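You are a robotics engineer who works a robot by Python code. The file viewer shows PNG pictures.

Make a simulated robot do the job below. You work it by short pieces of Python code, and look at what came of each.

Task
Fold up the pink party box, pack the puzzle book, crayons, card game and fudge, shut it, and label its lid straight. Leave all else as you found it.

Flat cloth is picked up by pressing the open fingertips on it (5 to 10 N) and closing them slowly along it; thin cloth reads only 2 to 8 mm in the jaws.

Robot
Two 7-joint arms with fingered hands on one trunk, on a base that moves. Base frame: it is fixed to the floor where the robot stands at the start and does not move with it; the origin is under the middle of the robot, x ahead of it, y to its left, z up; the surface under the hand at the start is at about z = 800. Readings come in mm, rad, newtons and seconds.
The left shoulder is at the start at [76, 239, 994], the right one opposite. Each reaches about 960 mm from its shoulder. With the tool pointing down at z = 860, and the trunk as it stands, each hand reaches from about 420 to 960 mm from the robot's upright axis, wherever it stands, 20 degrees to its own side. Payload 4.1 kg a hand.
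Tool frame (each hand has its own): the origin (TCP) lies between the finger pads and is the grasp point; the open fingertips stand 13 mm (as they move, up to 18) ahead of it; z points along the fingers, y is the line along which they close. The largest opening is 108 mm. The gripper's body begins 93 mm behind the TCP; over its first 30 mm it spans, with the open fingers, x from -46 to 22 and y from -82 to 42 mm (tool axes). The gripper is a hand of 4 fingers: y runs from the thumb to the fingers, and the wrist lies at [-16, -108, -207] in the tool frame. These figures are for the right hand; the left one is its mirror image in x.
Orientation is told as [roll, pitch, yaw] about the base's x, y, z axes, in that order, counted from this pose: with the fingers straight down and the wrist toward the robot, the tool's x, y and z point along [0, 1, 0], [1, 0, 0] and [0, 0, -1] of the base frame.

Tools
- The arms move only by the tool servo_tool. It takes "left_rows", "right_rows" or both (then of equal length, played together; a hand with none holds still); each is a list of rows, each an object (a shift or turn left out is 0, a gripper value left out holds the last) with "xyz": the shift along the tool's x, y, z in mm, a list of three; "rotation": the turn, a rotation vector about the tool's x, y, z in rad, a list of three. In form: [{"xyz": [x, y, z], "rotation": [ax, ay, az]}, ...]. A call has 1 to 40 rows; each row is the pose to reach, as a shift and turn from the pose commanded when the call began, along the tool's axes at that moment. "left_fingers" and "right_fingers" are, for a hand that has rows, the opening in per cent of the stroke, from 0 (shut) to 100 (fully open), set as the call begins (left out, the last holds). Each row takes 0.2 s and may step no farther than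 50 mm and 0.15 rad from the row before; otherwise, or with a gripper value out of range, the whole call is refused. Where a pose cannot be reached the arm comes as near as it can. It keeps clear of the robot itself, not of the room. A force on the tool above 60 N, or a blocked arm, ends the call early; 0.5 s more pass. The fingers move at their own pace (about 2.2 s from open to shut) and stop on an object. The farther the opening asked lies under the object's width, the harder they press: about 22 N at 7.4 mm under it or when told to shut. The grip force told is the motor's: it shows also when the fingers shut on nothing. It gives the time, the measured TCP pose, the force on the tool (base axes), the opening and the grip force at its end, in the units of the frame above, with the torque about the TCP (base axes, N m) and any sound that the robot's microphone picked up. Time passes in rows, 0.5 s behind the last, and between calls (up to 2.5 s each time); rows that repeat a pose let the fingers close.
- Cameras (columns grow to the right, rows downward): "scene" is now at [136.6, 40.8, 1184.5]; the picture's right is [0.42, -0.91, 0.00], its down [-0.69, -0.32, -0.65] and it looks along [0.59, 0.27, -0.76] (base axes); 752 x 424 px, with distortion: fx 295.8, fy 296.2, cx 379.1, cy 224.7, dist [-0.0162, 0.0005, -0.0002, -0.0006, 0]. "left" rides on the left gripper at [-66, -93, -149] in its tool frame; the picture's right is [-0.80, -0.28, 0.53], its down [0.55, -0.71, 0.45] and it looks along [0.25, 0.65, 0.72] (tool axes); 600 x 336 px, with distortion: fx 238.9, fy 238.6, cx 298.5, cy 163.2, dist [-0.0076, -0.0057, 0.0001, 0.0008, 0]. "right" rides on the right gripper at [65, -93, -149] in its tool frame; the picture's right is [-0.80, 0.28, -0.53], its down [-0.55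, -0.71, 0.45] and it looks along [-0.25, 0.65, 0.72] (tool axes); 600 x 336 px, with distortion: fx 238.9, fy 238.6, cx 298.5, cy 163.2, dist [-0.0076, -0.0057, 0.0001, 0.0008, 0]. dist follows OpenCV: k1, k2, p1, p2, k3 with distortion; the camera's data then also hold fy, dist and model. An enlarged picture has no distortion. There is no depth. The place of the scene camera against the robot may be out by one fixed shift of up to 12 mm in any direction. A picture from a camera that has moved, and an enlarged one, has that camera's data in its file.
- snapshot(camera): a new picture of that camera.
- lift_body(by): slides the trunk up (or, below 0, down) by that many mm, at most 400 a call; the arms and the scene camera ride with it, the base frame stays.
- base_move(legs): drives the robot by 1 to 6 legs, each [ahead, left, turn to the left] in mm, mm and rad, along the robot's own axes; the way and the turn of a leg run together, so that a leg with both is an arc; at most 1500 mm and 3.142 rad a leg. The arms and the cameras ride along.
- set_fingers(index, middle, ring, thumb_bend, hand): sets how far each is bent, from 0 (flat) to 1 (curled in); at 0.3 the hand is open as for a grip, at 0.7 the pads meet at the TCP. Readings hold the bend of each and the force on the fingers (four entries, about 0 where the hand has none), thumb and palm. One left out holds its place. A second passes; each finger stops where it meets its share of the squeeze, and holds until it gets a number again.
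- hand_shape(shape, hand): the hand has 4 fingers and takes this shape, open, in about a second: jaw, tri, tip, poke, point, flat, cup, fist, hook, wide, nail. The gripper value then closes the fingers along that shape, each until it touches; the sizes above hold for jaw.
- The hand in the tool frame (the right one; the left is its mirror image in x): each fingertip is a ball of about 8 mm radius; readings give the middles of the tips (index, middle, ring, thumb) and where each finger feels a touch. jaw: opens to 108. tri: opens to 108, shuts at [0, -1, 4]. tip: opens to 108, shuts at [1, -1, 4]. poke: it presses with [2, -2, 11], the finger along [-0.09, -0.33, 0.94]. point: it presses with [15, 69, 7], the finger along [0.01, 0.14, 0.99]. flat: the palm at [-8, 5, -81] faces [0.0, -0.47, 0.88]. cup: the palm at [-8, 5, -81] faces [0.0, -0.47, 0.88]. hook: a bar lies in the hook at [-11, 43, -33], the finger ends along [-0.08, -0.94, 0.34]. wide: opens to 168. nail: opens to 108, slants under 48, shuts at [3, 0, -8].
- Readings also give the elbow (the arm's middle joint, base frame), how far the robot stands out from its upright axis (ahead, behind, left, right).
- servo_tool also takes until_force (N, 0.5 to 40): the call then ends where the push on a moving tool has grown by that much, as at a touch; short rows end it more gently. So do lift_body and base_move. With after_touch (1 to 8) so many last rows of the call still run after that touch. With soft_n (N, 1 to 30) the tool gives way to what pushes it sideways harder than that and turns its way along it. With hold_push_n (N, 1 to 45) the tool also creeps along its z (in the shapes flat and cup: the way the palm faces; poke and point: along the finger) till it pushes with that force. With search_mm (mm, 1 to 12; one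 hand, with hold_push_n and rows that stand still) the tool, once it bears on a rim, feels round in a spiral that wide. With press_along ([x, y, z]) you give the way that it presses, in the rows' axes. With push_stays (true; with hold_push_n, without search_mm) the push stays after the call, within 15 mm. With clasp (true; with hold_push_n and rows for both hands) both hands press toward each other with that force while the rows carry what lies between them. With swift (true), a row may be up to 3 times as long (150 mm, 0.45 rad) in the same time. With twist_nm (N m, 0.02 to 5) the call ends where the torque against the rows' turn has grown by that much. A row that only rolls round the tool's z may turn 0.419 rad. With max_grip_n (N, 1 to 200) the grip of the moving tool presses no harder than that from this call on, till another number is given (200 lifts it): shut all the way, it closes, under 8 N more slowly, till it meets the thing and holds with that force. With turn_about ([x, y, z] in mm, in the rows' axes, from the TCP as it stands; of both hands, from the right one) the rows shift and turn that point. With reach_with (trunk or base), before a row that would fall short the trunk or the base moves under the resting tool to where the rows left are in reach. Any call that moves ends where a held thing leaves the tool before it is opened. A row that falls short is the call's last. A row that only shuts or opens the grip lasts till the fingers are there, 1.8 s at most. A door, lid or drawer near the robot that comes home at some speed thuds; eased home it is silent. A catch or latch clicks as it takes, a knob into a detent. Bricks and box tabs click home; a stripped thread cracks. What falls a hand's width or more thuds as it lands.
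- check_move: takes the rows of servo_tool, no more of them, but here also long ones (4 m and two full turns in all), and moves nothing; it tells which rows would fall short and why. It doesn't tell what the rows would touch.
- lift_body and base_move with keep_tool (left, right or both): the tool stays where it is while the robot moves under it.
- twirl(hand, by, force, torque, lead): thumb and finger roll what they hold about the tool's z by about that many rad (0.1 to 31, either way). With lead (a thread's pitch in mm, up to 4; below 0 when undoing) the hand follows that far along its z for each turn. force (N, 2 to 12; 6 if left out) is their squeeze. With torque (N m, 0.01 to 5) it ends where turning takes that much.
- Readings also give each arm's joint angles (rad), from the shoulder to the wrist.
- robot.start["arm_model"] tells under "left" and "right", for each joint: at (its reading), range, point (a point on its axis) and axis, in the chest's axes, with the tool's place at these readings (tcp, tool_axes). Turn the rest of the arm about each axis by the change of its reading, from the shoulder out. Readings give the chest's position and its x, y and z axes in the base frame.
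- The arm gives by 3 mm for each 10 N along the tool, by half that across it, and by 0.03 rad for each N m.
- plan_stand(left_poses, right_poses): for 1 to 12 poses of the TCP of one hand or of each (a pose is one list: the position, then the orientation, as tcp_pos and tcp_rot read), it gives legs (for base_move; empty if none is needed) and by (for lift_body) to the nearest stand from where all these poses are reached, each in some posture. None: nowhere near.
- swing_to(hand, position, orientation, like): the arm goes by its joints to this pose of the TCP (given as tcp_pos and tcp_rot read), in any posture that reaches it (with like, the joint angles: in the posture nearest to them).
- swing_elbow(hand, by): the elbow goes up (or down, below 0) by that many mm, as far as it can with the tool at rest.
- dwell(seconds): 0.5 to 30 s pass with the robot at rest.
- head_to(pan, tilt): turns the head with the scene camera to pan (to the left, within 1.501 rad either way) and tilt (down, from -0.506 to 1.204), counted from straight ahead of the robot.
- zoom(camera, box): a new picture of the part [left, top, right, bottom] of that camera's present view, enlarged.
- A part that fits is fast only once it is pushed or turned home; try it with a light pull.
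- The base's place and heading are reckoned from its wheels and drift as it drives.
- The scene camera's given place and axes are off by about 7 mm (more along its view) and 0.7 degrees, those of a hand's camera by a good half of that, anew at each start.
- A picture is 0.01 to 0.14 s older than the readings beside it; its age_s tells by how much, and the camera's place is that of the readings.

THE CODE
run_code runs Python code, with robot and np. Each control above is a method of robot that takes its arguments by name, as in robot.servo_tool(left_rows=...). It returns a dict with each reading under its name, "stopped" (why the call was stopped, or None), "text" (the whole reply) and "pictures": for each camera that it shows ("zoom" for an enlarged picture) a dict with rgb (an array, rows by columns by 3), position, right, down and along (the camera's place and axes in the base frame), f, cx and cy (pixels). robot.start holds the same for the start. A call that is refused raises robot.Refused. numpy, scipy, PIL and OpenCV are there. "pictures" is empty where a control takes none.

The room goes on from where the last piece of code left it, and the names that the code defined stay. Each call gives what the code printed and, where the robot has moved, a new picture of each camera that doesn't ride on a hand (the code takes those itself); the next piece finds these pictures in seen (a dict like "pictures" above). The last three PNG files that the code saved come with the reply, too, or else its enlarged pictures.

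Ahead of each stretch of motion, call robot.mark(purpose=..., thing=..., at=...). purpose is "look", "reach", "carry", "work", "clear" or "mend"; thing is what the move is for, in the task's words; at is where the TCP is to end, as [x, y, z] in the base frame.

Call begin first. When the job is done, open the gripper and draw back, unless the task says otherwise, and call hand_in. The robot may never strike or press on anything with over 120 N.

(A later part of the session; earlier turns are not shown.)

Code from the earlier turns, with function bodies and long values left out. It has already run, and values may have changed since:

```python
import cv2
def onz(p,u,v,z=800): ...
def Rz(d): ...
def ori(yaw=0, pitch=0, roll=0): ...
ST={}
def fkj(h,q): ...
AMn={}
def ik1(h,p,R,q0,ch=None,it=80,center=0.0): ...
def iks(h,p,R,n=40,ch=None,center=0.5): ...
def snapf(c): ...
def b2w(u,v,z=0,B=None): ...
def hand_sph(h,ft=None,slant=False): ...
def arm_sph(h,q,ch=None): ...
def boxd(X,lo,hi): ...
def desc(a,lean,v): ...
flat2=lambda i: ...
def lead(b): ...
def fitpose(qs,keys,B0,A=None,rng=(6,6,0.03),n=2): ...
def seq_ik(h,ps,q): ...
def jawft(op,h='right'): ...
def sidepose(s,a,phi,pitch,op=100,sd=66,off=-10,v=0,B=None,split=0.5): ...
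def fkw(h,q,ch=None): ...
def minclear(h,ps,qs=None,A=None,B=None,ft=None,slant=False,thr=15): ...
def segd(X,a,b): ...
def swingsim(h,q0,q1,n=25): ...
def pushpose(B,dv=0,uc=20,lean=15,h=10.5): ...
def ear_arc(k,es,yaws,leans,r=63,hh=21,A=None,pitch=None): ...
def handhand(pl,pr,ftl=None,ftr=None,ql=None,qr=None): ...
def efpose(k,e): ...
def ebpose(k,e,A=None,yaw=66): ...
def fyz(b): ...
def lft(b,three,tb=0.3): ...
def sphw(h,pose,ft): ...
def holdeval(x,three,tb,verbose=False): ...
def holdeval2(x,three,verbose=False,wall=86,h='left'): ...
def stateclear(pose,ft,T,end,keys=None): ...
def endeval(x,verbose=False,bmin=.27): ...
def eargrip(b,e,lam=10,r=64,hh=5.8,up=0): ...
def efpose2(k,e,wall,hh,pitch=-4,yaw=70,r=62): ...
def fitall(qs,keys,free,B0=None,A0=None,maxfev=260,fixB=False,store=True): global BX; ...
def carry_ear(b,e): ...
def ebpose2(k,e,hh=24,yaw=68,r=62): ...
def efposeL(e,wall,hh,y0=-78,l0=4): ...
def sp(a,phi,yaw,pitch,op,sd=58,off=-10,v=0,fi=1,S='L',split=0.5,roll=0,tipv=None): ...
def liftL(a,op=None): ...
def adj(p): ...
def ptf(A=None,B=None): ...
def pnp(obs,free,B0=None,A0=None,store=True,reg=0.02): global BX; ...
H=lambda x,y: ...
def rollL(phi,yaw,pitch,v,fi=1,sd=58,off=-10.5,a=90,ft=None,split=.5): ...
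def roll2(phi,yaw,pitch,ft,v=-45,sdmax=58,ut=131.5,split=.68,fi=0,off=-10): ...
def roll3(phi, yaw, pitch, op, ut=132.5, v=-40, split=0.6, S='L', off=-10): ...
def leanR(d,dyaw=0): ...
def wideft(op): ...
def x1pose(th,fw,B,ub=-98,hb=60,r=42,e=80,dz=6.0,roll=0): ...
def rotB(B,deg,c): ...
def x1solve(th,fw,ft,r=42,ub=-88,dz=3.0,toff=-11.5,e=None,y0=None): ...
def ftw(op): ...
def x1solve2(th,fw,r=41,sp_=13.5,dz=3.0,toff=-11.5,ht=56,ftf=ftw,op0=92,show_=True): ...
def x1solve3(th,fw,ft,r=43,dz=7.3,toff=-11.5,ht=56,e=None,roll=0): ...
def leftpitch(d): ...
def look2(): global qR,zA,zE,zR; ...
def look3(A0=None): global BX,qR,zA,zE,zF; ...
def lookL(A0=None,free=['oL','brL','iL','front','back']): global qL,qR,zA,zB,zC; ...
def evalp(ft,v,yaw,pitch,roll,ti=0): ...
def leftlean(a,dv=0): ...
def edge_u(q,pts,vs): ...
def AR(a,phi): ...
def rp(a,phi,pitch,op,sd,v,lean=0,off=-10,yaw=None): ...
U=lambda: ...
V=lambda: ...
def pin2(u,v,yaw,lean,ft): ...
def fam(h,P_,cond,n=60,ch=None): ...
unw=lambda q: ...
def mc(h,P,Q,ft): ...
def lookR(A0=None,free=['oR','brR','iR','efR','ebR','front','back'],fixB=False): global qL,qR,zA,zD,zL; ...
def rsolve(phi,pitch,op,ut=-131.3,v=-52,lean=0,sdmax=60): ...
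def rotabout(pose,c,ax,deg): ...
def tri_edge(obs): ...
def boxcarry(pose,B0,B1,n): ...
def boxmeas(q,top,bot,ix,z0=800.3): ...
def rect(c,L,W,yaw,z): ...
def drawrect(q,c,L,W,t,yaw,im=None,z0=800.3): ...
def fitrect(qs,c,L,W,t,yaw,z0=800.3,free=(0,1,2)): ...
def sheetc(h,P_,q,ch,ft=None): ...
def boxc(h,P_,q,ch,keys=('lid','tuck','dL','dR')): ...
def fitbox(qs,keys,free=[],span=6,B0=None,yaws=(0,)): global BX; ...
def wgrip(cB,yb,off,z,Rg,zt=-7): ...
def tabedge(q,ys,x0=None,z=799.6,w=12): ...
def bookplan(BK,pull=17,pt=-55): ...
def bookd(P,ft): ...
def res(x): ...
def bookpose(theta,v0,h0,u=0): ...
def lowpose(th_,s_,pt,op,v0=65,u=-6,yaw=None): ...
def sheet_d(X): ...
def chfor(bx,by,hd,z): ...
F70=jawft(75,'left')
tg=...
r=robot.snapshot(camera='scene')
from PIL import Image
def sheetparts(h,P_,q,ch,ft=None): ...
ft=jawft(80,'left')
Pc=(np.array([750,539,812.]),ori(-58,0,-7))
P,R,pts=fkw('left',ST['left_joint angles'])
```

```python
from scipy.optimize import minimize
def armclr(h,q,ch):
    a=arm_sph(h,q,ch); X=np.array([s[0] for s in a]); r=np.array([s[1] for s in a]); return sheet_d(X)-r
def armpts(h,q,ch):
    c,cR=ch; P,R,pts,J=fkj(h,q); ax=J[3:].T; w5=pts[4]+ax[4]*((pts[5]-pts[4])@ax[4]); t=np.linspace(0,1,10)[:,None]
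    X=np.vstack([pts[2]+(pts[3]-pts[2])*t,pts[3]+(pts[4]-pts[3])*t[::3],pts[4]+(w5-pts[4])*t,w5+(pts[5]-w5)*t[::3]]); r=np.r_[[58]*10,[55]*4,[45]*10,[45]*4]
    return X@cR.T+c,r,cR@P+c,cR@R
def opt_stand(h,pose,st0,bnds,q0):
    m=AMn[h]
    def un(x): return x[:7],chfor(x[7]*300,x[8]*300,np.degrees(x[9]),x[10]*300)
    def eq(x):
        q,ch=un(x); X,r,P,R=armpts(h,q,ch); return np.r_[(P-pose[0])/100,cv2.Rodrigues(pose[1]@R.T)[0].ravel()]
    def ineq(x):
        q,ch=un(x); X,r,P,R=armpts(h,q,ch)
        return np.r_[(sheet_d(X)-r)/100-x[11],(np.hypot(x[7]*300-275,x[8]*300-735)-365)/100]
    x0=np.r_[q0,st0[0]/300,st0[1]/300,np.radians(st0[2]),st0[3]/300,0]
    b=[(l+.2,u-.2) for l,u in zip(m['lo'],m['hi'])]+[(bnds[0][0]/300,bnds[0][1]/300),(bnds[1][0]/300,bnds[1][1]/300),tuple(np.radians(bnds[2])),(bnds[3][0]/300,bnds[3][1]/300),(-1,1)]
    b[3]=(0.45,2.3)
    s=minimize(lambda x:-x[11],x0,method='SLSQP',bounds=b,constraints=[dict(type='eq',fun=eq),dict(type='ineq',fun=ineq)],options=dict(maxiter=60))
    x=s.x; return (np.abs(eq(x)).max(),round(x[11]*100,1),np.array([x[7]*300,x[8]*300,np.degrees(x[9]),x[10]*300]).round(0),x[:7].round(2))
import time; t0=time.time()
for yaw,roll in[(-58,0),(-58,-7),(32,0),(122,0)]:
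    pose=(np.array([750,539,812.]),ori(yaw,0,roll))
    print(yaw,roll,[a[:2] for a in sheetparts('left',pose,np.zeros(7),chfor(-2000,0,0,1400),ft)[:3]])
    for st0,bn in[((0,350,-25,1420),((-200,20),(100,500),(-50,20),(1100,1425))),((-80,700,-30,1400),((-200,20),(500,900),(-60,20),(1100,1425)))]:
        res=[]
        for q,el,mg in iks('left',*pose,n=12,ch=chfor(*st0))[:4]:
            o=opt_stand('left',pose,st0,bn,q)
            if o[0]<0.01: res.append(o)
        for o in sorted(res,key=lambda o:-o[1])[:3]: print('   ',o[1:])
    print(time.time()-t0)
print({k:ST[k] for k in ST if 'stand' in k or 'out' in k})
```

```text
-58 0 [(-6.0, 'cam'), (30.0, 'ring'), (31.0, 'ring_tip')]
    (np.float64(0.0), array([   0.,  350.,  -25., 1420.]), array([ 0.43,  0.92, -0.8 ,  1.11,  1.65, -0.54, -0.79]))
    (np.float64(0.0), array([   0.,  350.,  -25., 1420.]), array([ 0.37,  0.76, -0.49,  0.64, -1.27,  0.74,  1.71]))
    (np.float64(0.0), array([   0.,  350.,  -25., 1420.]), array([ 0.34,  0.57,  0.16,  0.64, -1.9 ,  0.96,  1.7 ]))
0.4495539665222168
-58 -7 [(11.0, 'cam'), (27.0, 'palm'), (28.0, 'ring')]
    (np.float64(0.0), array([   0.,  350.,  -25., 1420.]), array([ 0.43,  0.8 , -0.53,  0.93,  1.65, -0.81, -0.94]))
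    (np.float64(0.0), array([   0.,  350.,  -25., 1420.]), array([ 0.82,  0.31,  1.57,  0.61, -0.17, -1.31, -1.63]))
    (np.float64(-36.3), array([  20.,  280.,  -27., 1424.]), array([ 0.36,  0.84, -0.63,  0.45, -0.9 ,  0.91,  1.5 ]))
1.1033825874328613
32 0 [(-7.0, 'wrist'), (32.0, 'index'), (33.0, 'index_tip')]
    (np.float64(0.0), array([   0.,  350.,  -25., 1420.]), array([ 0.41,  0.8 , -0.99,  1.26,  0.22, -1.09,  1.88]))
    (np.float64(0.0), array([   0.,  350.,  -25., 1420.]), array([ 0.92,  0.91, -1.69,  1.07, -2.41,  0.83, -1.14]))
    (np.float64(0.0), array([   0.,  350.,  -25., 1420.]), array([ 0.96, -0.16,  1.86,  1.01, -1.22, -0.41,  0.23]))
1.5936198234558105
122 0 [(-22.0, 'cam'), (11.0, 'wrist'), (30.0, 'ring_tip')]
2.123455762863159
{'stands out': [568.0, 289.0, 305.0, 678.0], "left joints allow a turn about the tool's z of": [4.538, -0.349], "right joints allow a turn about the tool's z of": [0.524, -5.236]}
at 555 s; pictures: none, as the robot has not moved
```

```python
def opt_stand(h,pose,st0,bnds,q0):
    m=AMn[h]
    def un(x): return x[:7],chfor(x[7]*300,x[8]*300,np.degrees(x[9]),x[10]*300)
    def eq(x):
        q,ch=un(x); X,r,P,R=armpts(h,q,ch); E=pose[1]@R.T; return np.r_[(P-pose[0])/100,(E[2,1]-E[1,2])/2,(E[0,2]-E[2,0])/2,(E[1,0]-E[0,1])/2]
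    def ineq(x):
        q,ch=un(x); X,r,P,R=armpts(h,q,ch)
        return np.r_[(sheet_d(X)-r)/100-x[11],(np.hypot(x[7]*300-275,x[8]*300-735)-365)/100]
    x0=np.r_[q0,st0[0]/300,st0[1]/300,np.radians(st0[2]),st0[3]/300,-0.5]
    b=[(l+.2,u-.2) for l,u in zip(m['lo'],m['hi'])]+[(bnds[0][0]/300,bnds[0][1]/300),(bnds[1][0]/300,bnds[1][1]/300),tuple(np.radians(bnds[2])),(bnds[3][0]/300,bnds[3][1]/300),(-1,1)]
    b[3]=(0.45,2.3)
    s=minimize(lambda x:-x[11],x0,method='SLSQP',bounds=b,constraints=[dict(type='eq',fun=eq),dict(type='ineq',fun=ineq)],options=dict(maxiter=80,eps=1e-4))
    x=s.x; return (np.abs(eq(x)).max(),float(round(x[11]*100,1)),np.array([x[7]*300,x[8]*300,np.degrees(x[9]),x[10]*300]).round(0),x[:7].round(2))
t0=time.time()
for h,yaw,roll in[('left',-58,-7),('left',32,0),('right',-58,-4),('right',32,0)]:
    pose=(np.array([750,539,812.]),ori(yaw,0,roll))
    print(h,yaw,roll,[a[:2] for a in sheetparts(h,pose,np.zeros(7),chfor(-2000,0,0,1400),jawft(80,h))[:3]])
    for st0,bn in ([((0,350,-25,1420),((-200,20),(100,500),(-50,20),(1100,1425))),((-80,600,-30,1400),((-200,20),(500,900),(-60,20),(1100,1425)))] if h=='left' else [((-50,650,20,1420),((-200,20),(400,1100),(-30,50),(1100,1425)))]):
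        res=[]
        for q,el,mg in iks(h,*pose,n=12,ch=chfor(0,350,-25,1420) if h=='left' else chfor(0,700,25,1420))[:5]:
            o=opt_stand(h,pose,st0,bn,q)
            if o[0]<0.01: res.append(o)
        for o in sorted(res,key=lambda o:-o[1])[:3]: print('   ',o[1:])
        print()
    print(time.time()-t0)
```

```text
left -58 -7 [(11.0, 'cam'), (27.0, 'palm'), (28.0, 'ring')]
    (51.5, array([  20.,  474.,  -50., 1425.]), array([ 0.25,  1.29, -1.07,  1.26,  2.66, -0.22, -1.2 ]))
    (43.8, array([ -42.,  500.,  -24., 1351.]), array([ 1.24,  0.64, -2.37,  0.64, -2.66, -0.58, -1.48]))
    (34.1, array([  20.,  474.,  -15., 1420.]), array([ 1.13,  0.12,  2.37,  0.45, -1.03, -0.94, -1.66]))

    (54.6, array([ -51.,  900.,  -54., 1181.]), array([ 1.35,  1.07, -2.19,  1.07, -0.1 ,  0.23,  2.34]))
    (51.0, array([ -90.,  726.,  -60., 1250.]), array([ 1.32,  1.27, -2.35,  1.07, -2.66, -0.36, -1.36]))
    (48.3, array([  -4.,  500.,  -60., 1425.]), array([-0.05,  1.29, -0.74,  1.19,  2.66, -0.28, -1.22]))

2.6881051063537598
left 32 0 [(-7.0, 'wrist'), (32.0, 'index'), (33.0, 'index_tip')]
    (-13.9, array([   0.,  350.,  -25., 1420.]), array([ 0.92,  0.91, -1.69,  1.07, -2.41,  0.83, -1.14]))
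    (-36.8, array([ -71.,  244.,  -10., 1425.]), array([ 0.82,  0.2 ,  1.22,  0.47,  2.22,  0.54, -2.77]))
    (-36.9, array([ -19.,  367.,  -26., 1400.]), array([ 0.94, -0.16,  1.73,  1.  , -1.24, -0.5 ,  0.34]))

    (-13.9, array([  -9.,  506.,  -60., 1100.]), array([ 1.81,  0.58,  2.37,  1.85, -1.26, -0.38, -0.71]))
    (-13.9, array([ -89.,  712.,  -50., 1424.]), array([ 1.07,  0.28,  2.33,  0.55,  0.7 ,  0.55, -1.89]))
    (-45.0, array([ -48.,  559.,  -43., 1412.]), array([ 0.48,  0.8 , -1.01,  1.17,  0.36, -1.22,  2.05]))

4.88025689125061
right -58 -4 [(33.0, 'wrist'), (46.0, 'index'), (47.0, 'index_tip')]
    (25.7, array([ -73.,  623.,   34., 1366.]), array([ 1.01,  0.78, -1.66,  0.64, -1.96,  1.14, -1.2 ]))
    (25.7, array([ -71.,  610.,   35., 1366.]), array([ 1.19,  0.71, -2.36,  0.65, -1.35,  0.93, -1.16]))
    (-36.0, array([ -92.,  617.,   50., 1425.]), array([ 0.73,  0.28,  1.64,  0.52, -1.64, -0.88,  1.45]))

8.085514068603516
right 32 0 [(-15.0, 'cam'), (8.0, 'wrist'), (22.0, 'ring')]
    (1.0, array([ -56.,  580.,   36., 1400.]), array([ 1.09,  0.93, -2.29,  0.89, -1.76, -0.13, -2.16]))
    (0.9, array([ -97.,  590.,   50., 1425.]), array([ 0.92,  0.5 ,  2.31,  0.81, -0.54, -0.86, -1.54]))
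    (-45.0, array([ -88.,  670.,   34., 1419.]), array([ 0.59,  1.  , -1.5 ,  0.86,  0.23,  0.05,  1.49]))

9.56629204750061
at 555 s; pictures: none, as the robot has not moved
```

```python
def best_q(h,pose,ch,q0,lim=None,extra=None):
    m=AMn[h]
    def eq(x):
        X,r,P,R=armpts(h,x[:7],ch); E=pose[1]@R.T; return np.r_[(P-pose[0])/100,(E[2,1]-E[1,2])/2,(E[0,2]-E[2,0])/2,(E[1,0]-E[0,1])/2]
    def ineq(x):
        X,r,P,R=armpts(h,x[:7],ch); d=sheet_d(X)
        if extra is not None: d=np.minimum(d,extra(X))
        return (d-r)/100-x[7]
    b=[(l+.2,u-.2) for l,u in zip(m['lo'],m['hi'])]+[(-1,1)]; b[3]=(0.35,2.35)
    for k,v in (lim or {}).items(): b[k]=v
    s=minimize(lambda x:-x[7],np.r_[q0,-.5],method='SLSQP',bounds=b,constraints=[dict(type='eq',fun=eq),dict(type='ineq',fun=ineq)],options=dict(maxiter=80,eps=1e-4))
    return (float(round(s.x[7]*100,1)) if np.abs(eq(s.x)).max()<.01 else -99), s.x[:7]
Pc=(np.array([750,539,809.]),ori(-58,0,-7))
Pb=(b2w(25,12,17),ori(-93.3,0,-7)); Pb2=(b2w(0,-5,17),ori(-3.3,0,-7))
Pf=(np.array([345,702,809.]),ori(-4,0,-7))
qc0=np.array([0.25,1.29,-1.07,1.26,2.3,-0.4,-1.0])
for bx in(-40,0):
  for by in(380,440,500):
    if np.hypot(bx-275,by-735)<360: continue
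    for hd in(-25,-40,-55):
      for z in(1340,1420):
        ch=chfor(bx,by,hd,z)
        c,q=best_q('left',Pc,ch,qc0,lim={4:(0,2.5),5:(-1.8,-0.35)})
        eb=ik1('left',*Pb,ST['left_joint angles'],ch); eb2=ik1('left',*Pb2,ST['left_joint angles'],ch); ef=ik1('left',*Pf,ST['left_joint angles'],ch)
        print((bx,by,hd,z),c,q.round(2),'box',round(eb[1],2),eb[0][3].round(2),'box2',round(eb2[1],2),eb2[0][3].round(2),'fudge',round(ef[1],2),ef[0][3].round(2))
```

```text
(-40, 380, -25, 1340) 11.8 [ 0.9   1.02 -1.46  0.95  2.5  -0.56 -1.08] box 0.0 1.28 box2 0.0 0.95 fudge 0.0 2.0
(-40, 380, -25, 1420) -4.5 [ 0.72  0.62 -0.47  0.35  1.7  -0.91 -1.27] box 0.0 0.99 box2 0.0 0.6 fudge 0.0 1.75
(-40, 380, -40, 1340) 18.2 [ 0.47  1.32 -1.1   1.13  2.5  -0.51 -1.1 ] box 0.0 1.53 box2 0.0 1.24 fudge 0.0 1.93
(-40, 380, -40, 1420) 22.5 [ 0.45  1.07 -0.99  0.75  2.5  -0.64 -1.29] box 0.0 1.28 box2 0.0 0.96 fudge 0.0 1.69
(-40, 380, -55, 1340) 19.6 [-0.24  1.37 -0.41  1.16  2.5  -0.55 -1.17] box 0.0 1.74 box2 0.0 1.49 fudge 0.07 1.85
(-40, 380, -55, 1420) 25.3 [-0.05  1.16 -0.5   0.81  2.5  -0.67 -1.35] box 0.0 1.48 box2 0.0 1.25 fudge 0.03 1.57
(-40, 440, -25, 1340) -42.1 [ 0.54  0.79 -0.55  1.09  1.43 -0.86 -0.61] box 0.0 0.97 box2 0.3 0.74 fudge 0.0 2.11
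(-40, 440, -25, 1420) 14.6 [ 0.86  0.65 -1.33  0.4   2.5  -0.71 -1.27] box 0.15 0.59 box2 1.15 0.44 fudge 0.0 1.85
(-40, 440, -40, 1340) 21.3 [ 0.64  1.29 -1.31  1.2   2.5  -0.39 -0.99] box 0.0 1.32 box2 0.0 0.94 fudge 0.0 2.06
(-40, 440, -40, 1420) 23.9 [ 0.54  1.06 -1.14  0.86  2.5  -0.51 -1.17] box 0.0 1.04 box2 0.0 0.53 fudge 0.0 1.81
(-40, 440, -55, 1340) 23.4 [-0.08  1.42 -0.62  1.26  2.5  -0.41 -1.05] box 0.0 1.57 box2 0.0 1.26 fudge 0.0 1.95
(-40, 440, -55, 1420) 27.3 [ 0.03  1.2  -0.65  0.95  2.5  -0.51 -1.23] box 0.0 1.31 box2 0.0 0.99 fudge 0.0 1.71
(-40, 500, -25, 1340) 13.0 [ 1.07  0.87 -1.7   1.    2.5  -0.39 -0.87] box 0.26 0.19 box2 1.06 0.58 fudge 0.0 2.18
(-40, 500, -25, 1420) 13.2 [ 0.91  0.58 -1.41  0.43  2.5  -0.63 -1.17] box 0.75 0.56 box2 0.63 0.74 fudge 0.0 1.92
(-40, 500, -40, 1340) -6.9 [ 0.57  1.23 -1.15  1.31  1.95 -0.35 -0.49] box 0.0 1.03 box2 0.0 0.43 fudge 0.0 2.15
(-40, 500, -40, 1420) 24.8 [ 0.65  1.02 -1.3   0.91  2.5  -0.41 -1.06] box 0.0 0.47 box2 1.24 0.44 fudge 0.0 1.9
(-40, 500, -55, 1340) -1.4 [-0.06  1.35 -0.56  1.39  2.   -0.35 -0.59] box 0.0 1.36 box2 0.0 0.97 fudge 0.0 2.08
(-40, 500, -55, 1420) 29.5 [ 0.17  1.21 -0.84  1.04  2.5  -0.39 -1.11] box 0.0 1.08 box2 0.0 0.58 fudge 0.0 1.84
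(0, 380, -25, 1340) 21.8 [ 0.91  1.12 -1.56  1.2   2.5  -0.4  -1.01] box 0.0 1.35 box2 0.0 0.98 fudge 0.0 2.03
(0, 380, -25, 1420) 24.4 [ 0.76  0.91 -1.37  0.85  2.5  -0.52 -1.2 ] box 0.0 1.07 box2 0.0 0.69 fudge 0.0 1.78
(0, 380, -40, 1340) 27.5 [ 0.41  1.4  -1.12  1.34  2.5  -0.37 -1.06] box 0.0 1.59 box2 0.0 1.26 fudge 0.0 1.95
(0, 380, -40, 1420) 30.9 [ 0.35  1.17 -1.02  1.04  2.5  -0.47 -1.22] box 0.0 1.33 box2 0.0 0.98 fudge 0.0 1.71
(0, 380, -55, 1340) 28.1 [-0.39  1.4  -0.34  1.35  2.5  -0.43 -1.14] box 0.0 1.78 box2 0.0 1.5 fudge 0.06 1.85
(0, 380, -55, 1420) 32.7 [-0.21  1.21 -0.45  1.07  2.5  -0.51 -1.29] box 0.0 1.53 box2 0.0 1.25 fudge 0.03 1.59
(0, 440, -25, 1340) -3.8 [ 0.85  1.07 -1.43  1.31  1.99 -0.35 -0.55] box 0.0 1.08 box2 0.47 0.83 fudge 0.0 2.13
(0, 440, -25, 1420) 25.4 [ 0.84  0.86 -1.5   0.91  2.5  -0.42 -1.09] box 0.0 0.65 box2 1.33 0.61 fudge 0.0 1.87
(0, 440, -40, 1340) -8.5 [ 0.29  1.31 -0.9   1.48  1.83 -0.35 -0.47] box 0.0 1.38 box2 0.0 0.96 fudge 0.0 2.07
(0, 440, -40, 1420) 20.7 [ 0.41  1.15 -1.06  1.16  2.25 -0.35 -0.93] box 0.0 1.1 box2 0.0 0.57 fudge 0.0 1.82
(0, 440, -55, 1340) 2.8 [-0.36  1.34 -0.3   1.5   1.99 -0.35 -0.66] box 0.0 1.61 box2 0.0 1.27 fudge 0.0 1.96
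(0, 440, -55, 1420) 36.2 [-0.08  1.25 -0.64  1.18  2.5  -0.37 -1.18] box 0.0 1.36 box2 0.0 0.99 fudge 0.0 1.72
(0, 500, -25, 1340) -20.8 [ 0.84  0.99 -1.4   1.33  1.67 -0.35 -0.23] box 0.0 0.46 box2 1.45 0.65 fudge 0.0 2.2
(0, 500, -25, 1420) 10.3 [ 0.84  0.8  -1.46  0.97  2.18 -0.35 -0.77] box 0.43 0.4 box2 1.73 0.49 fudge 0.0 1.94
(0, 500, -40, 1340) -25.0 [ 0.35  1.24 -0.94  1.51  1.5  -0.35 -0.13] box 0.0 1.11 box2 0.0 0.53 fudge 0.0 2.16
(0, 500, -40, 1420) -8.2 [ 0.36  1.06 -0.94  1.24  1.72 -0.35 -0.47] box 0.0 0.75 box2 0.7 0.45 fudge 0.0 1.91
(0, 500, -55, 1340) -20.0 [-0.28  1.28 -0.35  1.57  1.57 -0.35 -0.25] box 0.0 1.41 box2 0.0 0.97 fudge 0.0 2.09
(0, 500, -55, 1420) -2.8 [-0.13  1.13 -0.46  1.32  1.76 -0.35 -0.56] box 0.0 1.14 box2 0.0 0.59 fudge 0.0 1.85
at 555 s; pictures: none, as the robot has not moved
```

```python
p=snapf('scene')
for uv in[(94,331),(0,412),(40,378),(94,321),(75,362),(0,243),(94,320)]: print(uv,onz(p,*uv,0).round(0))
def nullrange(h,pose,ch,q0,n=60):
    # walk the self-motion both ways
    m=AMn[h]; out=[]
    q0,e,_,_=ik1(h,*pose,q0,ch)
    if e>.01: return []
    for sg in(1,-1):
        q=q0.copy(); prev=None; L=[]
        for k in range(n):
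            J=fkj(h,q)[3]; v=np.linalg.svd(J)[2][-1]
            if prev is None: v=v*sg*np.sign(v[2]+1e-9)
            elif v@prev<0: v=-v
            prev=v; q,e,pts,mg=ik1(h,*pose,q+0.12*v,ch,it=8)
            if e>.01 or mg<0.03: break
            L.append(q)
        out=(L[::-1]+[q0]+out) if sg==-1 else L
    return out
def showrange(h,pose,st,q0,step=4):
    ch=chfor(*st); Q=nullrange(h,pose,ch,q0)
    for q in Q[::step]:
        X,r,P,R=armpts(h,q,ch); print('  ',q.round(2),'elbow',X[9].round(0),'clr',(sheet_d(X)-r).min().round(0))
for st in[(150,1150,-70,1250),(300,1170,-90,1250),(0,1000,-60,1250)]:
    print(st); ch=chfor(*st)
    sol=iks('left',*Pc,n=12,ch=ch)
    if sol: showrange('left',Pc,st,sol[0][0])
```

```text
(94, 331) [ 859. 1731.    0.]
(0, 412) [ 443. 1895.    0.]
(40, 378) [ 599. 1830.    0.]
(94, 321) [ 921. 1776.    0.]
(75, 362) [ 682. 1710.    0.]
(0, 243) [1556. 2953.    0.]
(94, 320) [ 928. 1780.    0.]
(150, 1150, -70, 1250)
   [ 1.44  0.8  -2.49  1.09 -0.07 -0.06  2.86] elbow [ 685.  887. 1252.] clr 26.0
   [ 1.41  0.83 -2.42  1.16  0.23 -0.14  2.51] elbow [ 691.  894. 1248.] clr 45.0
   [ 1.36  0.86 -2.27  1.22  0.48 -0.23  2.15] elbow [ 701.  907. 1238.] clr 59.0
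   [ 1.26  0.9  -2.04  1.26  0.65 -0.35  1.82] elbow [ 713.  926. 1216.] clr 56.0
   [ 1.12  0.93 -1.72  1.27  0.74 -0.49  1.53] elbow [ 721.  950. 1182.] clr 55.0
   [ 0.95  0.9  -1.38  1.27  0.74 -0.63  1.28] elbow [ 719.  971. 1137.] clr 43.0
   [ 0.79  0.82 -1.03  1.26  0.68 -0.78  1.06] elbow [ 703.  985. 1087.] clr 30.0
   [ 0.67  0.68 -0.69  1.23  0.58 -0.92  0.83] elbow [ 671.  988. 1038.] clr 17.0
   [ 0.61  0.51 -0.37  1.2   0.43 -1.03  0.6 ] elbow [625. 977. 998.] clr 6.0
   [ 0.61  0.32 -0.05  1.16  0.25 -1.1   0.36] elbow [572. 952. 976.] clr 1.0
   [ 0.67  0.15  0.27  1.11  0.06 -1.13  0.13] elbow [522. 919. 976.] clr -5.0
   [ 0.78  0.01  0.6   1.07 -0.14 -1.12 -0.09] elbow [481. 882. 994.] clr -29.0
   [ 0.92 -0.08  0.95  1.04 -0.34 -1.07 -0.28] elbow [ 454.  847. 1026.] clr -45.0
   [ 1.07 -0.12  1.31  1.   -0.52 -0.99 -0.46] elbow [ 441.  817. 1067.] clr -40.0
   [ 1.23 -0.11  1.67  0.97 -0.71 -0.89 -0.63] elbow [ 442.  794. 1112.] clr -42.0
   [ 1.38 -0.04  2.03  0.94 -0.91 -0.77 -0.78] elbow [ 456.  779. 1158.] clr -30.0
   [ 1.49  0.07  2.38  0.91 -1.13 -0.63 -0.9 ] elbow [ 482.  774. 1200.] clr -7.0
(300, 1170, -90, 1250)
   [ 1.44  1.16 -2.48  1.68  0.12 -0.55  2.71] elbow [ 813.  818. 1295.] clr -28.0
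   [ 1.26  1.24 -2.18  1.71  0.24 -0.63  2.42] elbow [ 840.  849. 1266.] clr -55.0
   [ 1.05  1.28 -1.85  1.73  0.32 -0.72  2.18] elbow [ 859.  878. 1230.] clr -58.0
   [ 0.81  1.27 -1.51  1.74  0.38 -0.81  1.96] elbow [ 869.  906. 1190.] clr -58.0
   [ 0.59  1.21 -1.16  1.74  0.41 -0.9   1.75] elbow [ 870.  934. 1142.] clr -58.0
   [ 0.4   1.09 -0.83  1.73  0.4  -1.01  1.52] elbow [ 856.  960. 1084.] clr -58.0
   [ 0.27  0.9  -0.52  1.72  0.35 -1.13  1.26] elbow [ 821.  980. 1020.] clr -36.0
   [ 0.22  0.66 -0.25  1.69  0.25 -1.23  0.99] elbow [762. 986. 960.] clr 23.0
   [ 0.23  0.42  0.    1.67  0.12 -1.31  0.7 ] elbow [687. 976. 919.] clr 11.0
   [ 0.3   0.18  0.26  1.64 -0.02 -1.33  0.42] elbow [608. 949. 903.] clr 1.0
   [ 0.43 -0.01  0.54  1.62 -0.17 -1.32  0.15] elbow [535. 911. 913.] clr 1.0
   [ 0.6  -0.16  0.85  1.59 -0.31 -1.27 -0.11] elbow [479. 868. 944.] clr -24.0
   [ 0.81 -0.23  1.18  1.58 -0.43 -1.2  -0.34] elbow [441. 825. 990.] clr -43.0
   [ 1.03 -0.25  1.51  1.56 -0.53 -1.11 -0.56] elbow [ 422.  785. 1044.] clr -41.0
   [ 1.25 -0.19  1.85  1.54 -0.61 -1.   -0.78] elbow [ 421.  748. 1106.] clr -40.0
   [ 1.43 -0.07  2.16  1.52 -0.69 -0.87 -1.02] elbow [ 441.  718. 1172.] clr -22.0
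   [ 1.58  0.1   2.46  1.51 -0.74 -0.74 -1.29] elbow [ 484.  698. 1236.] clr 14.0
(0, 1000, -60, 1250)
   [ 1.25  0.93 -2.19  0.97  0.06  0.12  2.31] elbow [ 599.  893. 1213.] clr 57.0
   [ 1.27  0.93 -2.23  1.05  0.4   0.05  2.  ] elbow [ 598.  889. 1220.] clr 48.0
   [ 1.28  0.94 -2.2   1.12  0.73 -0.02  1.66] elbow [ 599.  889. 1223.] clr 34.0
   [ 1.25  0.95 -2.07  1.16  1.   -0.11  1.31] elbow [ 601.  896. 1218.] clr 21.0
   [ 1.14  0.98 -1.79  1.18  1.13 -0.27  1.01] elbow [ 605.  916. 1195.] clr 14.0
   [ 0.97  0.97 -1.43  1.18  1.11 -0.44  0.8 ] elbow [ 603.  938. 1157.] clr 11.0
   [ 0.82  0.91 -1.06  1.16  1.03 -0.61  0.63] elbow [ 590.  951. 1112.] clr 7.0
   [ 0.7   0.79 -0.71  1.14  0.9  -0.78  0.45] elbow [ 566.  950. 1066.] clr 2.0
   [ 0.63  0.63 -0.37  1.11  0.74 -0.94  0.26] elbow [ 533.  933. 1026.] clr -1.0
   [ 0.63  0.46 -0.05  1.07  0.55 -1.06  0.06] elbow [ 494.  901. 1000.] clr -14.0
   [ 0.69  0.3   0.28  1.03  0.33 -1.14 -0.14] elbow [458. 859. 995.] clr -34.0
   [ 0.78  0.17  0.61  0.98  0.11 -1.17 -0.35] elbow [ 431.  816. 1008.] clr -45.0
   [ 0.91  0.09  0.95  0.93 -0.12 -1.15 -0.54] elbow [ 415.  777. 1037.] clr -43.0
   [ 1.05  0.06  1.3   0.88 -0.35 -1.1  -0.71] elbow [ 411.  748. 1073.] clr -39.0
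   [ 1.19  0.08  1.65  0.83 -0.59 -1.02 -0.86] elbow [ 418.  729. 1114.] clr -40.0
   [ 1.31  0.14  2.    0.79 -0.83 -0.91 -0.98] elbow [ 433.  721. 1153.] clr -28.0
   [ 1.4   0.23  2.34  0.75 -1.1  -0.79 -1.08] elbow [ 454.  723. 1187.] clr -9.0
at 555 s; pictures: none, as the robot has not moved
```

```python
t0=time.time()
def robust(h,pose,st,win=4):
    ch=chfor(*st); best=(-99,None,None)
    for q0 in([0.25,1.29,-1.07,1.26,2.3,-0.4,-1.0],[1.2,0.9,-2.0,1.1,0.3,0.1,1.9]):
        Q=nullrange(h,pose,ch,np.array(q0),n=30)
        if len(Q)<2*win+1: continue
        c=[]
        for q in Q:
            X,r,P,R=armpts(h,q,ch); c.append((sheet_d(X)-r).min())
        for i in range(win,len(Q)-win):
            v=min(c[i-win:i+win+1])
            if v>best[0] and Q[i][3]>0.5: best=(v,c[i],Q[i])
    return best
res=[]
for yaw in(-58,):
  pose=(np.array([750,539,809.]),ori(yaw,0,-7))
  for bx,by in[(0,400),(0,470),(-40,540),(-80,620),(-90,735),(-70,850),(-20,950),(60,1030),(150,1090),(150,1200),(250,1200)]:
    for hd in(-30,-45,-60,-75):
      for z in(1250,1420):
        b=robust('left',pose,(bx,by,hd,z))
        if b[0]>-99: res.append((round(float(b[0])),round(float(b[1])),yaw,(bx,by,hd,z),b[2].round(2)))
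      if time.time()-t0>100: break
for o in sorted(res,key=lambda o:-o[0])[:30]: print(o)
print(time.time()-t0)
```

```text
(57, 64, -58, (150, 1200, -75, 1250), array([ 1.3 ,  0.88, -2.19,  1.13,  0.75, -0.24,  1.87]))
(56, 65, -58, (60, 1030, -75, 1250), array([ 1.02,  1.31, -1.88,  1.42,  0.33, -0.23,  1.92]))
(56, 65, -58, (250, 1200, -75, 1420), array([ 0.93,  0.53, -1.88,  0.7 ,  0.54, -0.28,  1.88]))
(55, 65, -58, (150, 1090, -75, 1420), array([ 0.74,  0.84, -1.63,  0.95,  0.19, -0.25,  1.94]))
(51, 65, -58, (60, 1030, -60, 1250), array([ 1.32,  0.9 , -2.21,  1.2 ,  0.38, -0.11,  2.05]))
(50, 52, -58, (150, 1090, -60, 1250), array([ 1.37,  0.77, -2.18,  1.29,  0.51, -0.3 ,  2.01]))
(48, 60, -58, (60, 1030, -75, 1420), array([ 0.64,  0.91, -1.55,  0.74, -0.13,  0.03,  2.17]))
(47, 60, -58, (150, 1090, -60, 1420), array([ 1.  ,  0.4 , -2.21,  0.51,  0.4 ,  0.01,  2.14]))
(46, 59, -58, (-20, 950, -75, 1250), array([ 0.81,  1.42, -1.73,  1.24, -0.05,  0.05,  2.18]))
(43, 44, -58, (-90, 735, -45, 1250), array([ 0.73,  0.93, -0.84,  0.74, -1.31,  0.71,  2.51]))
(43, 58, -58, (-20, 950, -60, 1250), array([ 1.18,  1.05, -2.08,  1.04, -0.02,  0.12,  2.27]))
(42, 45, -58, (-90, 735, -60, 1250), array([ 0.34,  1.25, -0.72,  0.96, -1.07,  0.57,  2.5 ]))
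(42, 46, -58, (-70, 850, -45, 1250), array([ 1.03,  0.79, -1.52,  0.59, -0.77,  0.52,  2.49]))
(42, 52, -58, (-70, 850, -60, 1250), array([ 0.9 ,  1.22, -1.66,  0.98, -0.42,  0.29,  2.36]))
(42, 51, -58, (-70, 850, -75, 1250), array([ 0.26,  1.46, -1.05,  1.11, -0.46,  0.27,  2.33]))
(42, 49, -58, (150, 1090, -45, 1250), array([ 1.5 ,  0.3 , -2.38,  0.98,  1.02, -0.14,  1.71]))
(42, 49, -58, (250, 1200, -60, 1250), array([ 1.42,  0.44, -2.16,  1.06,  0.91, -0.39,  1.78]))
(41, 48, -58, (-20, 950, -45, 1250), array([ 1.24,  0.6 , -2.12,  0.58, -0.17,  0.37,  2.45]))
(40, 43, -58, (-90, 735, -75, 1250), array([-0.28,  1.16,  0.11,  1.01, -1.31,  0.71,  2.5 ]))
(35, 37, -58, (-80, 620, -45, 1250), array([ 0.48,  1.11, -0.69,  0.95, -1.24,  0.71,  2.43]))
(34, 37, -58, (-40, 540, -45, 1250), array([ 0.18,  1.21, -0.47,  1.16, -1.25,  0.69,  2.42]))
(33, 35, -58, (-40, 540, -30, 1250), array([ 0.68,  1.  , -0.91,  1.  , -1.24,  0.71,  2.41]))
(32, 34, -58, (0, 470, -30, 1250), array([ 0.48,  1.14, -0.8 ,  1.19, -1.24,  0.69,  2.39]))
(32, 35, -58, (-80, 620, -60, 1250), array([-0.08,  1.18, -0.13,  1.06, -1.28,  0.73,  2.42]))
(29, 39, -58, (150, 1090, -75, 1250), array([ 0.62,  1.1 , -1.06,  1.55,  0.59, -0.74,  1.29]))
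(28, 31, -58, (0, 470, -45, 1250), array([-0.11,  1.24, -0.25,  1.3 , -1.23,  0.68,  2.36]))
(26, 29, -58, (-40, 540, -60, 1250), array([-0.39,  1.18,  0.07,  1.22, -1.22,  0.7 ,  2.35]))
(24, 26, -58, (-80, 620, -30, 1250), array([ 0.87,  0.8 , -1.01,  0.68, -1.19,  0.75,  2.34]))
(23, 30, -58, (-20, 950, -75, 1420), array([ 0.47,  0.91, -1.22,  0.51, -0.24,  0.28,  2.02]))
(19, 23, -58, (-80, 620, -75, 1250), array([-0.57,  1.1 ,  0.3 ,  1.08, -1.16,  0.73,  2.29]))
3.8637452125549316
at 555 s; pictures: none, as the robot has not moved
```

```python
for st in[(-60,580,-45,1250),(-80,650,-45,1200),(-90,735,-50,1220),(-90,735,-50,1150),(60,1030,-70,1250)]:
    ch=chfor(*st); b=robust('left',Pc,st); print(st,round(b[0]),round(b[1]),b[2].round(2)); q=b[2]
    for z in(809,900,1000,1130):
        P_=(np.array([750,539,z]),Pc[1]); q,e,pts,mg=ik1('left',*P_,q,ch)
        X,r,_,_=armpts('left',q,ch)
        print('  z',z,q.round(2),round(e,3),'elbow',X[9].round(0),'w5',X[23].round(0),'wr',X[-1].round(0),sheetparts('left',P_,q,ch,ft)[:3])
print(); showrange('left',Pc,(-80,650,-45,1200),robust('left',Pc,(-80,650,-45,1200))[2],2)
```

```text
(-60, 580, -45, 1250) 36 38 [ 0.34  1.17 -0.6   1.07 -1.25  0.69  2.44]
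  z 809 [ 0.34  1.17 -0.6   1.07 -1.25  0.69  2.44] 0.0 elbow [ 481.  853. 1110.] w5 [749. 706. 981.] wr [ 728.  653. 1012.] [(11.0, 'cam', [658.0, 596.0, 973.0]), (27.0, 'palm', [795.0, 546.0, 906.0]), (28.0, 'ring', [806.0, 515.0, 847.0])]
  z 900 [ 0.37  1.33 -0.58  1.22 -1.25  0.76  2.6 ] 0.0 elbow [ 490.  875. 1169.] w5 [ 758.  704. 1076.] wr [ 728.  653. 1103.] [(19.0, 'cam', [658.0, 596.0, 1064.0]), (27.0, 'palm', [795.0, 546.0, 997.0]), (28.0, 'ring', [806.0, 515.0, 938.0])]
  z 1000 [ 0.44  1.47 -0.55  1.31 -1.22  0.87  2.7 ] 0.0 elbow [ 493.  887. 1226.] w5 [ 764.  701. 1180.] wr [ 728.  653. 1203.] [(27.0, 'palm', [795.0, 546.0, 1097.0]), (28.0, 'ring', [806.0, 515.0, 1038.0]), (30.0, 'ring_tip', [805.0, 508.0, 1013.0])]
  z 1130 [ 0.62  1.58 -0.53  1.31 -1.2   1.08  2.79] 0.0 elbow [ 495.  884. 1283.] w5 [ 768.  699. 1313.] wr [ 728.  653. 1333.] [(27.0, 'palm', [795.0, 546.0, 1227.0]), (28.0, 'ring', [806.0, 515.0, 1168.0]), (30.0, 'fore', [768.0, 699.0, 1313.0])]
(-80, 650, -45, 1200) 41 45 [ 0.71  1.25 -1.11  1.06 -0.99  0.58  2.5 ]
  z 809 [ 0.71  1.25 -1.11  1.06 -0.99  0.58  2.5 ] 0.0 elbow [ 504.  872. 1126.] w5 [753. 705. 983.] wr [ 728.  653. 1012.] [(11.0, 'cam', [658.0, 596.0, 973.0]), (27.0, 'palm', [795.0, 546.0, 906.0]), (28.0, 'ring', [806.0, 515.0, 847.0])]
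  z 900 [ 0.83  1.39 -1.14  1.18 -1.03  0.67  2.64] 0.0 elbow [ 507.  888. 1184.] w5 [ 761.  703. 1078.] wr [ 728.  653. 1103.] [(19.0, 'cam', [658.0, 596.0, 1064.0]), (27.0, 'palm', [795.0, 546.0, 997.0]), (28.0, 'ring', [806.0, 515.0, 938.0])]
  z 1000 [ 0.99  1.48 -1.14  1.22 -1.06  0.82  2.74] 0.0 elbow [ 504.  897. 1234.] w5 [ 766.  700. 1181.] wr [ 728.  653. 1203.] [(27.0, 'palm', [795.0, 546.0, 1097.0]), (28.0, 'ring', [806.0, 515.0, 1038.0]), (30.0, 'ring_tip', [805.0, 508.0, 1013.0])]
  z 1130 [ 1.22  1.53 -1.13  1.17 -1.11  1.07  2.82] 0.0 elbow [ 501.  890. 1281.] w5 [ 770.  698. 1313.] wr [ 728.  653. 1333.] [(27.0, 'palm', [795.0, 546.0, 1227.0]), (28.0, 'fore', [770.0, 698.0, 1313.0]), (28.0, 'ring', [806.0, 515.0, 1168.0])]
(-90, 735, -50, 1220) 41 47 [ 0.81  1.19 -1.31  0.95 -0.84  0.5   2.48]
  z 809 [ 0.81  1.19 -1.31  0.95 -0.84  0.5   2.48] 0.0 elbow [ 516.  875. 1144.] w5 [751. 705. 982.] wr [ 728.  653. 1012.] [(11.0, 'cam', [658.0, 596.0, 973.0]), (27.0, 'palm', [795.0, 546.0, 906.0]), (28.0, 'ring', [806.0, 515.0, 847.0])]
  z 900 [ 0.96  1.34 -1.37  1.09 -0.91  0.58  2.64] 0.0 elbow [ 522.  893. 1208.] w5 [ 761.  703. 1078.] wr [ 728.  653. 1103.] [(19.0, 'cam', [658.0, 596.0, 1064.0]), (27.0, 'palm', [795.0, 546.0, 997.0]), (28.0, 'ring', [806.0, 515.0, 938.0])]
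  z 1000 [ 1.13  1.44 -1.4   1.15 -0.97  0.71  2.76] 0.0 elbow [ 519.  905. 1262.] w5 [ 767.  700. 1181.] wr [ 728.  653. 1203.] [(27.0, 'palm', [795.0, 546.0, 1097.0]), (28.0, 'ring', [806.0, 515.0, 1038.0]), (30.0, 'ring_tip', [805.0, 508.0, 1013.0])]
  z 1130 [ 1.36  1.5  -1.4   1.11 -1.03  0.96  2.84] 0.0 elbow [ 512.  905. 1313.] w5 [ 771.  698. 1314.] wr [ 728.  653. 1333.] [(27.0, 'fore', [771.0, 698.0, 1314.0]), (27.0, 'palm', [795.0, 546.0, 1227.0]), (27.0, 'wr', [771.0, 698.0, 1314.0])]
(-90, 735, -50, 1150) 39 48 [ 1.09  1.33 -1.7   1.11 -0.58  0.44  2.45]
  z 809 [ 1.09  1.33 -1.7   1.11 -0.58  0.44  2.45] 0.0 elbow [ 526.  878. 1155.] w5 [750. 706. 981.] wr [ 728.  653. 1012.] [(11.0, 'cam', [658.0, 596.0, 973.0]), (27.0, 'palm', [795.0, 546.0, 906.0]), (28.0, 'ring', [806.0, 515.0, 847.0])]
  z 900 [ 1.3   1.43 -1.79  1.18 -0.68  0.55  2.59] 0.0 elbow [ 520.  891. 1212.] w5 [ 758.  704. 1076.] wr [ 728.  653. 1103.] [(19.0, 'cam', [658.0, 596.0, 1064.0]), (27.0, 'palm', [795.0, 546.0, 997.0]), (28.0, 'ring', [806.0, 515.0, 938.0])]
  z 1000 [ 1.52  1.5  -1.84  1.18 -0.76  0.72  2.71] 0.0 elbow [ 510.  900. 1258.] w5 [ 764.  701. 1180.] wr [ 728.  653. 1203.] [(27.0, 'palm', [795.0, 546.0, 1097.0]), (28.0, 'ring', [806.0, 515.0, 1038.0]), (30.0, 'ring_tip', [805.0, 508.0, 1013.0])]
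  z 1130 [ 1.76  1.5  -1.84  1.06 -0.83  0.99  2.78] 0.0 elbow [ 499.  893. 1301.] w5 [ 768.  699. 1312.] wr [ 728.  653. 1333.] [(27.0, 'palm', [795.0, 546.0, 1227.0]), (28.0, 'ring', [806.0, 515.0, 1168.0]), (30.0, 'fore', [768.0, 699.0, 1312.0])]
(60, 1030, -70, 1250) 55 65 [ 1.16  1.18 -2.03  1.35  0.31 -0.19  1.99]
  z 809 [ 1.16  1.18 -2.03  1.35  0.31 -0.19  1.99] 0.001 elbow [ 674.  905. 1234.] w5 [721. 705. 974.] wr [ 728.  653. 1012.] [(11.0, 'cam', [658.0, 596.0, 973.0]), (27.0, 'palm', [795.0, 546.0, 906.0]), (28.0, 'ring', [806.0, 515.0, 847.0])]
  z 900 [ 1.48  1.28 -2.29  1.54  0.47 -0.19  1.94] 0.0 elbow [ 672.  909. 1320.] w5 [ 718.  704. 1064.] wr [ 728.  653. 1103.] [(19.0, 'cam', [658.0, 596.0, 1064.0]), (27.0, 'palm', [795.0, 546.0, 997.0]), (28.0, 'ring', [806.0, 515.0, 938.0])]
  z 1000 [ 1.84  1.32 -2.53  1.68  0.88 -0.21  1.63] 0.0 elbow [ 654.  920. 1404.] w5 [ 699.  696. 1164.] wr [ 728.  653. 1203.] [(27.0, 'palm', [795.0, 546.0, 1097.0]), (28.0, 'ring', [806.0, 515.0, 1038.0]), (30.0, 'ring_tip', [805.0, 508.0, 1013.0])]
  z 1130 [ 2.17  1.37 -2.54  1.73  1.59 -0.44  0.98] 0.0 elbow [ 633.  955. 1468.] w5 [ 671.  668. 1305.] wr [ 728.  653. 1333.] [(27.0, 'palm', [795.0, 546.0, 1227.0]), (28.0, 'ring', [806.0, 515.0, 1168.0]), (30.0, 'ring_tip', [805.0, 508.0, 1143.0])]

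   [ 1.48  1.21 -2.48  1.43  1.1   0.25  1.02] elbow [ 529.  781. 1261.] clr -27.0
   [ 1.42  1.24 -2.4   1.42  0.93  0.23  1.15] elbow [ 529.  795. 1252.] clr -22.0
   [ 1.37  1.26 -2.33  1.39  0.76  0.22  1.28] elbow [ 528.  806. 1244.] clr -14.0
   [ 1.33  1.28 -2.26  1.36  0.58  0.23  1.42] elbow [ 527.  814. 1236.] clr -5.0
   [ 1.28  1.29 -2.19  1.33  0.41  0.24  1.57] elbow [ 526.  822. 1228.] clr 3.0
   [ 1.23  1.3  -2.11  1.3   0.24  0.26  1.7 ] elbow [ 525.  829. 1220.] clr 11.0
   [ 1.18  1.31 -2.03  1.26  0.08  0.28  1.84] elbow [ 524.  835. 1211.] clr 17.0
   [ 1.12  1.31 -1.93  1.22 -0.09  0.31  1.96] elbow [ 522.  842. 1202.] clr 23.0
   [ 1.06  1.31 -1.82  1.19 -0.25  0.34  2.08] elbow [ 520.  848. 1192.] clr 28.0
   [ 1.    1.31 -1.7   1.16 -0.41  0.38  2.19] elbow [ 518.  853. 1181.] clr 33.0
   [ 0.93  1.31 -1.57  1.13 -0.56  0.42  2.28] elbow [ 515.  859. 1169.] clr 37.0
   [ 0.86  1.29 -1.42  1.1  -0.71  0.47  2.37] elbow [ 512.  864. 1156.] clr 41.0
   [ 0.78  1.28 -1.27  1.08 -0.85  0.53  2.44] elbow [ 508.  868. 1141.] clr 44.0
   [ 0.71  1.25 -1.11  1.06 -0.99  0.58  2.5 ] elbow [ 504.  872. 1126.] clr 45.0
   [ 0.65  1.22 -0.95  1.04 -1.13  0.65  2.54] elbow [ 499.  874. 1109.] clr 43.0
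   [ 0.59  1.17 -0.79  1.03 -1.26  0.72  2.58] elbow [ 493.  875. 1091.] clr 41.0
   [ 0.53  1.12 -0.62  1.02 -1.4   0.79  2.6 ] elbow [ 487.  873. 1072.] clr 40.0
   [ 0.49  1.06 -0.45  1.01 -1.53  0.87  2.61] elbow [ 480.  870. 1052.] clr 39.0
   [ 0.46  1.   -0.29  1.01 -1.66  0.95  2.61] elbow [ 472.  863. 1031.] clr 39.0
   [ 0.43  0.92 -0.13  1.01 -1.8   1.04  2.59] elbow [ 463.  853. 1010.] clr 40.0
   [ 0.42  0.84  0.03  1.02 -1.93  1.12  2.57] elbow [454. 840. 991.] clr 39.0
   [ 0.43  0.76  0.19  1.03 -2.07  1.21  2.53] elbow [445. 823. 973.] clr 31.0
   [ 0.44  0.68  0.34  1.05 -2.21  1.29  2.48] elbow [436. 803. 957.] clr 19.0
   [ 0.46  0.6   0.49  1.07 -2.34  1.37  2.42] elbow [427. 780. 944.] clr 0.0
   [ 0.49  0.52  0.63  1.09 -2.48  1.44  2.35] elbow [419. 754. 935.] clr -19.0
   [ 0.54  0.44  0.78  1.12 -2.61  1.5   2.28] elbow [412. 727. 930.] clr -37.0
   [ 0.59  0.37  0.92  1.15 -2.75  1.55  2.19] elbow [406. 698. 929.] clr -45.0
at 555 s; pictures: none, as the robot has not moved
```

```python
res=[]
for bx,by in[(-20,460),(-60,510),(-100,590),(-120,660),(-130,735),(-115,830)]:
    for hd in(-35,-45,-55,-65):
      for z in(1150,1220,1290):
        ch=chfor(bx,by,hd,z); Q=nullrange('left',Pc,ch,np.array([0.5,1.2,-0.8,1.0,-1.2,0.7,2.5]),n=25)
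        if len(Q)<9: continue
        c=[];el=[]
        for q in Q:
            X,r,P,R=armpts('left',q,ch); c.append((sheet_d(X)-r).min()); el.append(X[9,2])
        c=np.array(c); el=np.array(el); Qa=np.array(Q); ok=(c>25)&(Qa[:,5]>0)
        if ok.any():
            i=np.where(ok)[0]; j=i[len(i)//2]
            res.append((int(ok.sum()),round(c[j]),(bx,by,hd,z),(round(el[ok].min()),round(el[ok].max())),Q[j].round(2)))
for o in sorted(res,key=lambda o:-o[0])[:30]: print(o)
```

```text
(35, 36, (-115, 830, -55, 1150), (957, 1176), array([ 0.84,  1.13, -0.96,  0.77, -1.21,  0.75,  2.67]))
(35, 35, (-115, 830, -65, 1150), (940, 1186), array([ 0.52,  1.34, -0.75,  0.91, -1.15,  0.7 ,  2.68]))
(32, 41, (-115, 830, -45, 1150), (998, 1146), array([ 1.04,  0.84, -1.02,  0.52, -1.26,  0.82,  2.58]))
(30, 42, (-115, 830, -65, 1220), (1002, 1188), array([ 0.47,  1.19, -0.66,  0.77, -1.19,  0.68,  2.56]))
(29, 44, (-115, 830, -55, 1220), (1027, 1174), array([ 0.78,  1.  , -0.93,  0.61, -1.16,  0.7 ,  2.52]))
(27, 42, (-130, 735, -55, 1150), (965, 1158), array([ 0.62,  1.25, -0.77,  0.86, -1.16,  0.78,  2.56]))
(26, 42, (-130, 735, -65, 1150), (955, 1162), array([ 0.18,  1.36, -0.37,  0.95, -1.16,  0.78,  2.55]))
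(25, 42, (-130, 735, -45, 1150), (989, 1139), array([ 0.91,  1.02, -0.96,  0.69, -1.2 ,  0.83,  2.52]))
(23, 42, (-120, 660, -45, 1150), (971, 1143), array([ 0.73,  1.16, -0.82,  0.88, -1.22,  0.83,  2.52]))
(23, 43, (-120, 660, -55, 1150), (958, 1150), array([ 0.35,  1.32, -0.51,  0.99, -1.19,  0.81,  2.52]))
(21, 40, (-100, 590, -45, 1150), (962, 1146), array([ 0.51,  1.27, -0.65,  1.04, -1.2 ,  0.83,  2.5 ]))
(20, 39, (-20, 460, -35, 1150), (946, 1158), array([ 0.34,  1.33, -0.54,  1.31, -1.24,  0.83,  2.49]))
(19, 38, (-60, 510, -35, 1150), (968, 1147), array([ 0.6 ,  1.26, -0.78,  1.14, -1.19,  0.82,  2.48]))
(19, 37, (-100, 590, -35, 1150), (986, 1134), array([ 0.84,  1.09, -0.94,  0.9 , -1.19,  0.84,  2.47]))
(19, 35, (-130, 735, -55, 1220), (1038, 1153), array([ 0.58,  1.12, -0.76,  0.73, -1.13,  0.73,  2.42]))
(18, 39, (-100, 590, -55, 1150), (961, 1142), array([ 0.05,  1.33, -0.17,  1.1 , -1.24,  0.86,  2.49]))
(18, 34, (-120, 660, -35, 1150), (1009, 1117), array([ 0.97,  0.92, -0.99,  0.68, -1.22,  0.87,  2.45]))
(18, 40, (-120, 660, -65, 1150), (960, 1139), array([-0.12,  1.31,  0.04,  1.03, -1.28,  0.87,  2.51]))
(18, 36, (-130, 735, -65, 1220), (1030, 1157), array([ 0.21,  1.23, -0.37,  0.82, -1.17,  0.75,  2.43]))
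(18, 32, (-115, 830, -65, 1290), (1089, 1166), array([ 0.48,  1.03, -0.62,  0.56, -1.13,  0.66,  2.35]))
(17, 37, (-60, 510, -45, 1150), (967, 1146), array([ 0.15,  1.37, -0.37,  1.23, -1.18,  0.81,  2.46]))
(15, 36, (-20, 460, -45, 1150), (956, 1148), array([-0.16,  1.35, -0.05,  1.36, -1.24,  0.84,  2.47]))
(14, 32, (-120, 660, -55, 1220), (1042, 1145), array([ 0.34,  1.2 , -0.51,  0.87, -1.18,  0.76,  2.4 ]))
(12, 33, (-100, 590, -65, 1150), (980, 1120), array([-0.38,  1.26,  0.3 ,  1.13, -1.29,  0.91,  2.46]))
(12, 29, (-120, 660, -45, 1220), (1057, 1130), array([ 0.68,  1.04, -0.8 ,  0.74, -1.18,  0.78,  2.38]))
(11, 30, (-20, 460, -35, 1220), (1045, 1150), array([ 0.34,  1.24, -0.63,  1.21, -1.19,  0.74,  2.37]))
(11, 33, (-60, 510, -55, 1150), (982, 1122), array([-0.33,  1.3 ,  0.17,  1.26, -1.25,  0.88,  2.45]))
(11, 29, (-100, 590, -45, 1220), (1048, 1132), array([ 0.47,  1.16, -0.65,  0.92, -1.19,  0.78,  2.37]))
(11, 26, (-115, 830, -45, 1220), (1093, 1114), array([ 1.03,  0.71, -1.3 ,  0.3 , -0.84,  0.73,  2.33]))
(9, 28, (-60, 510, -35, 1220), (1058, 1132), array([ 0.55,  1.15, -0.78,  1.03, -1.18,  0.76,  2.36]))
at 555 s; pictures: none, as the robot has not moved
```

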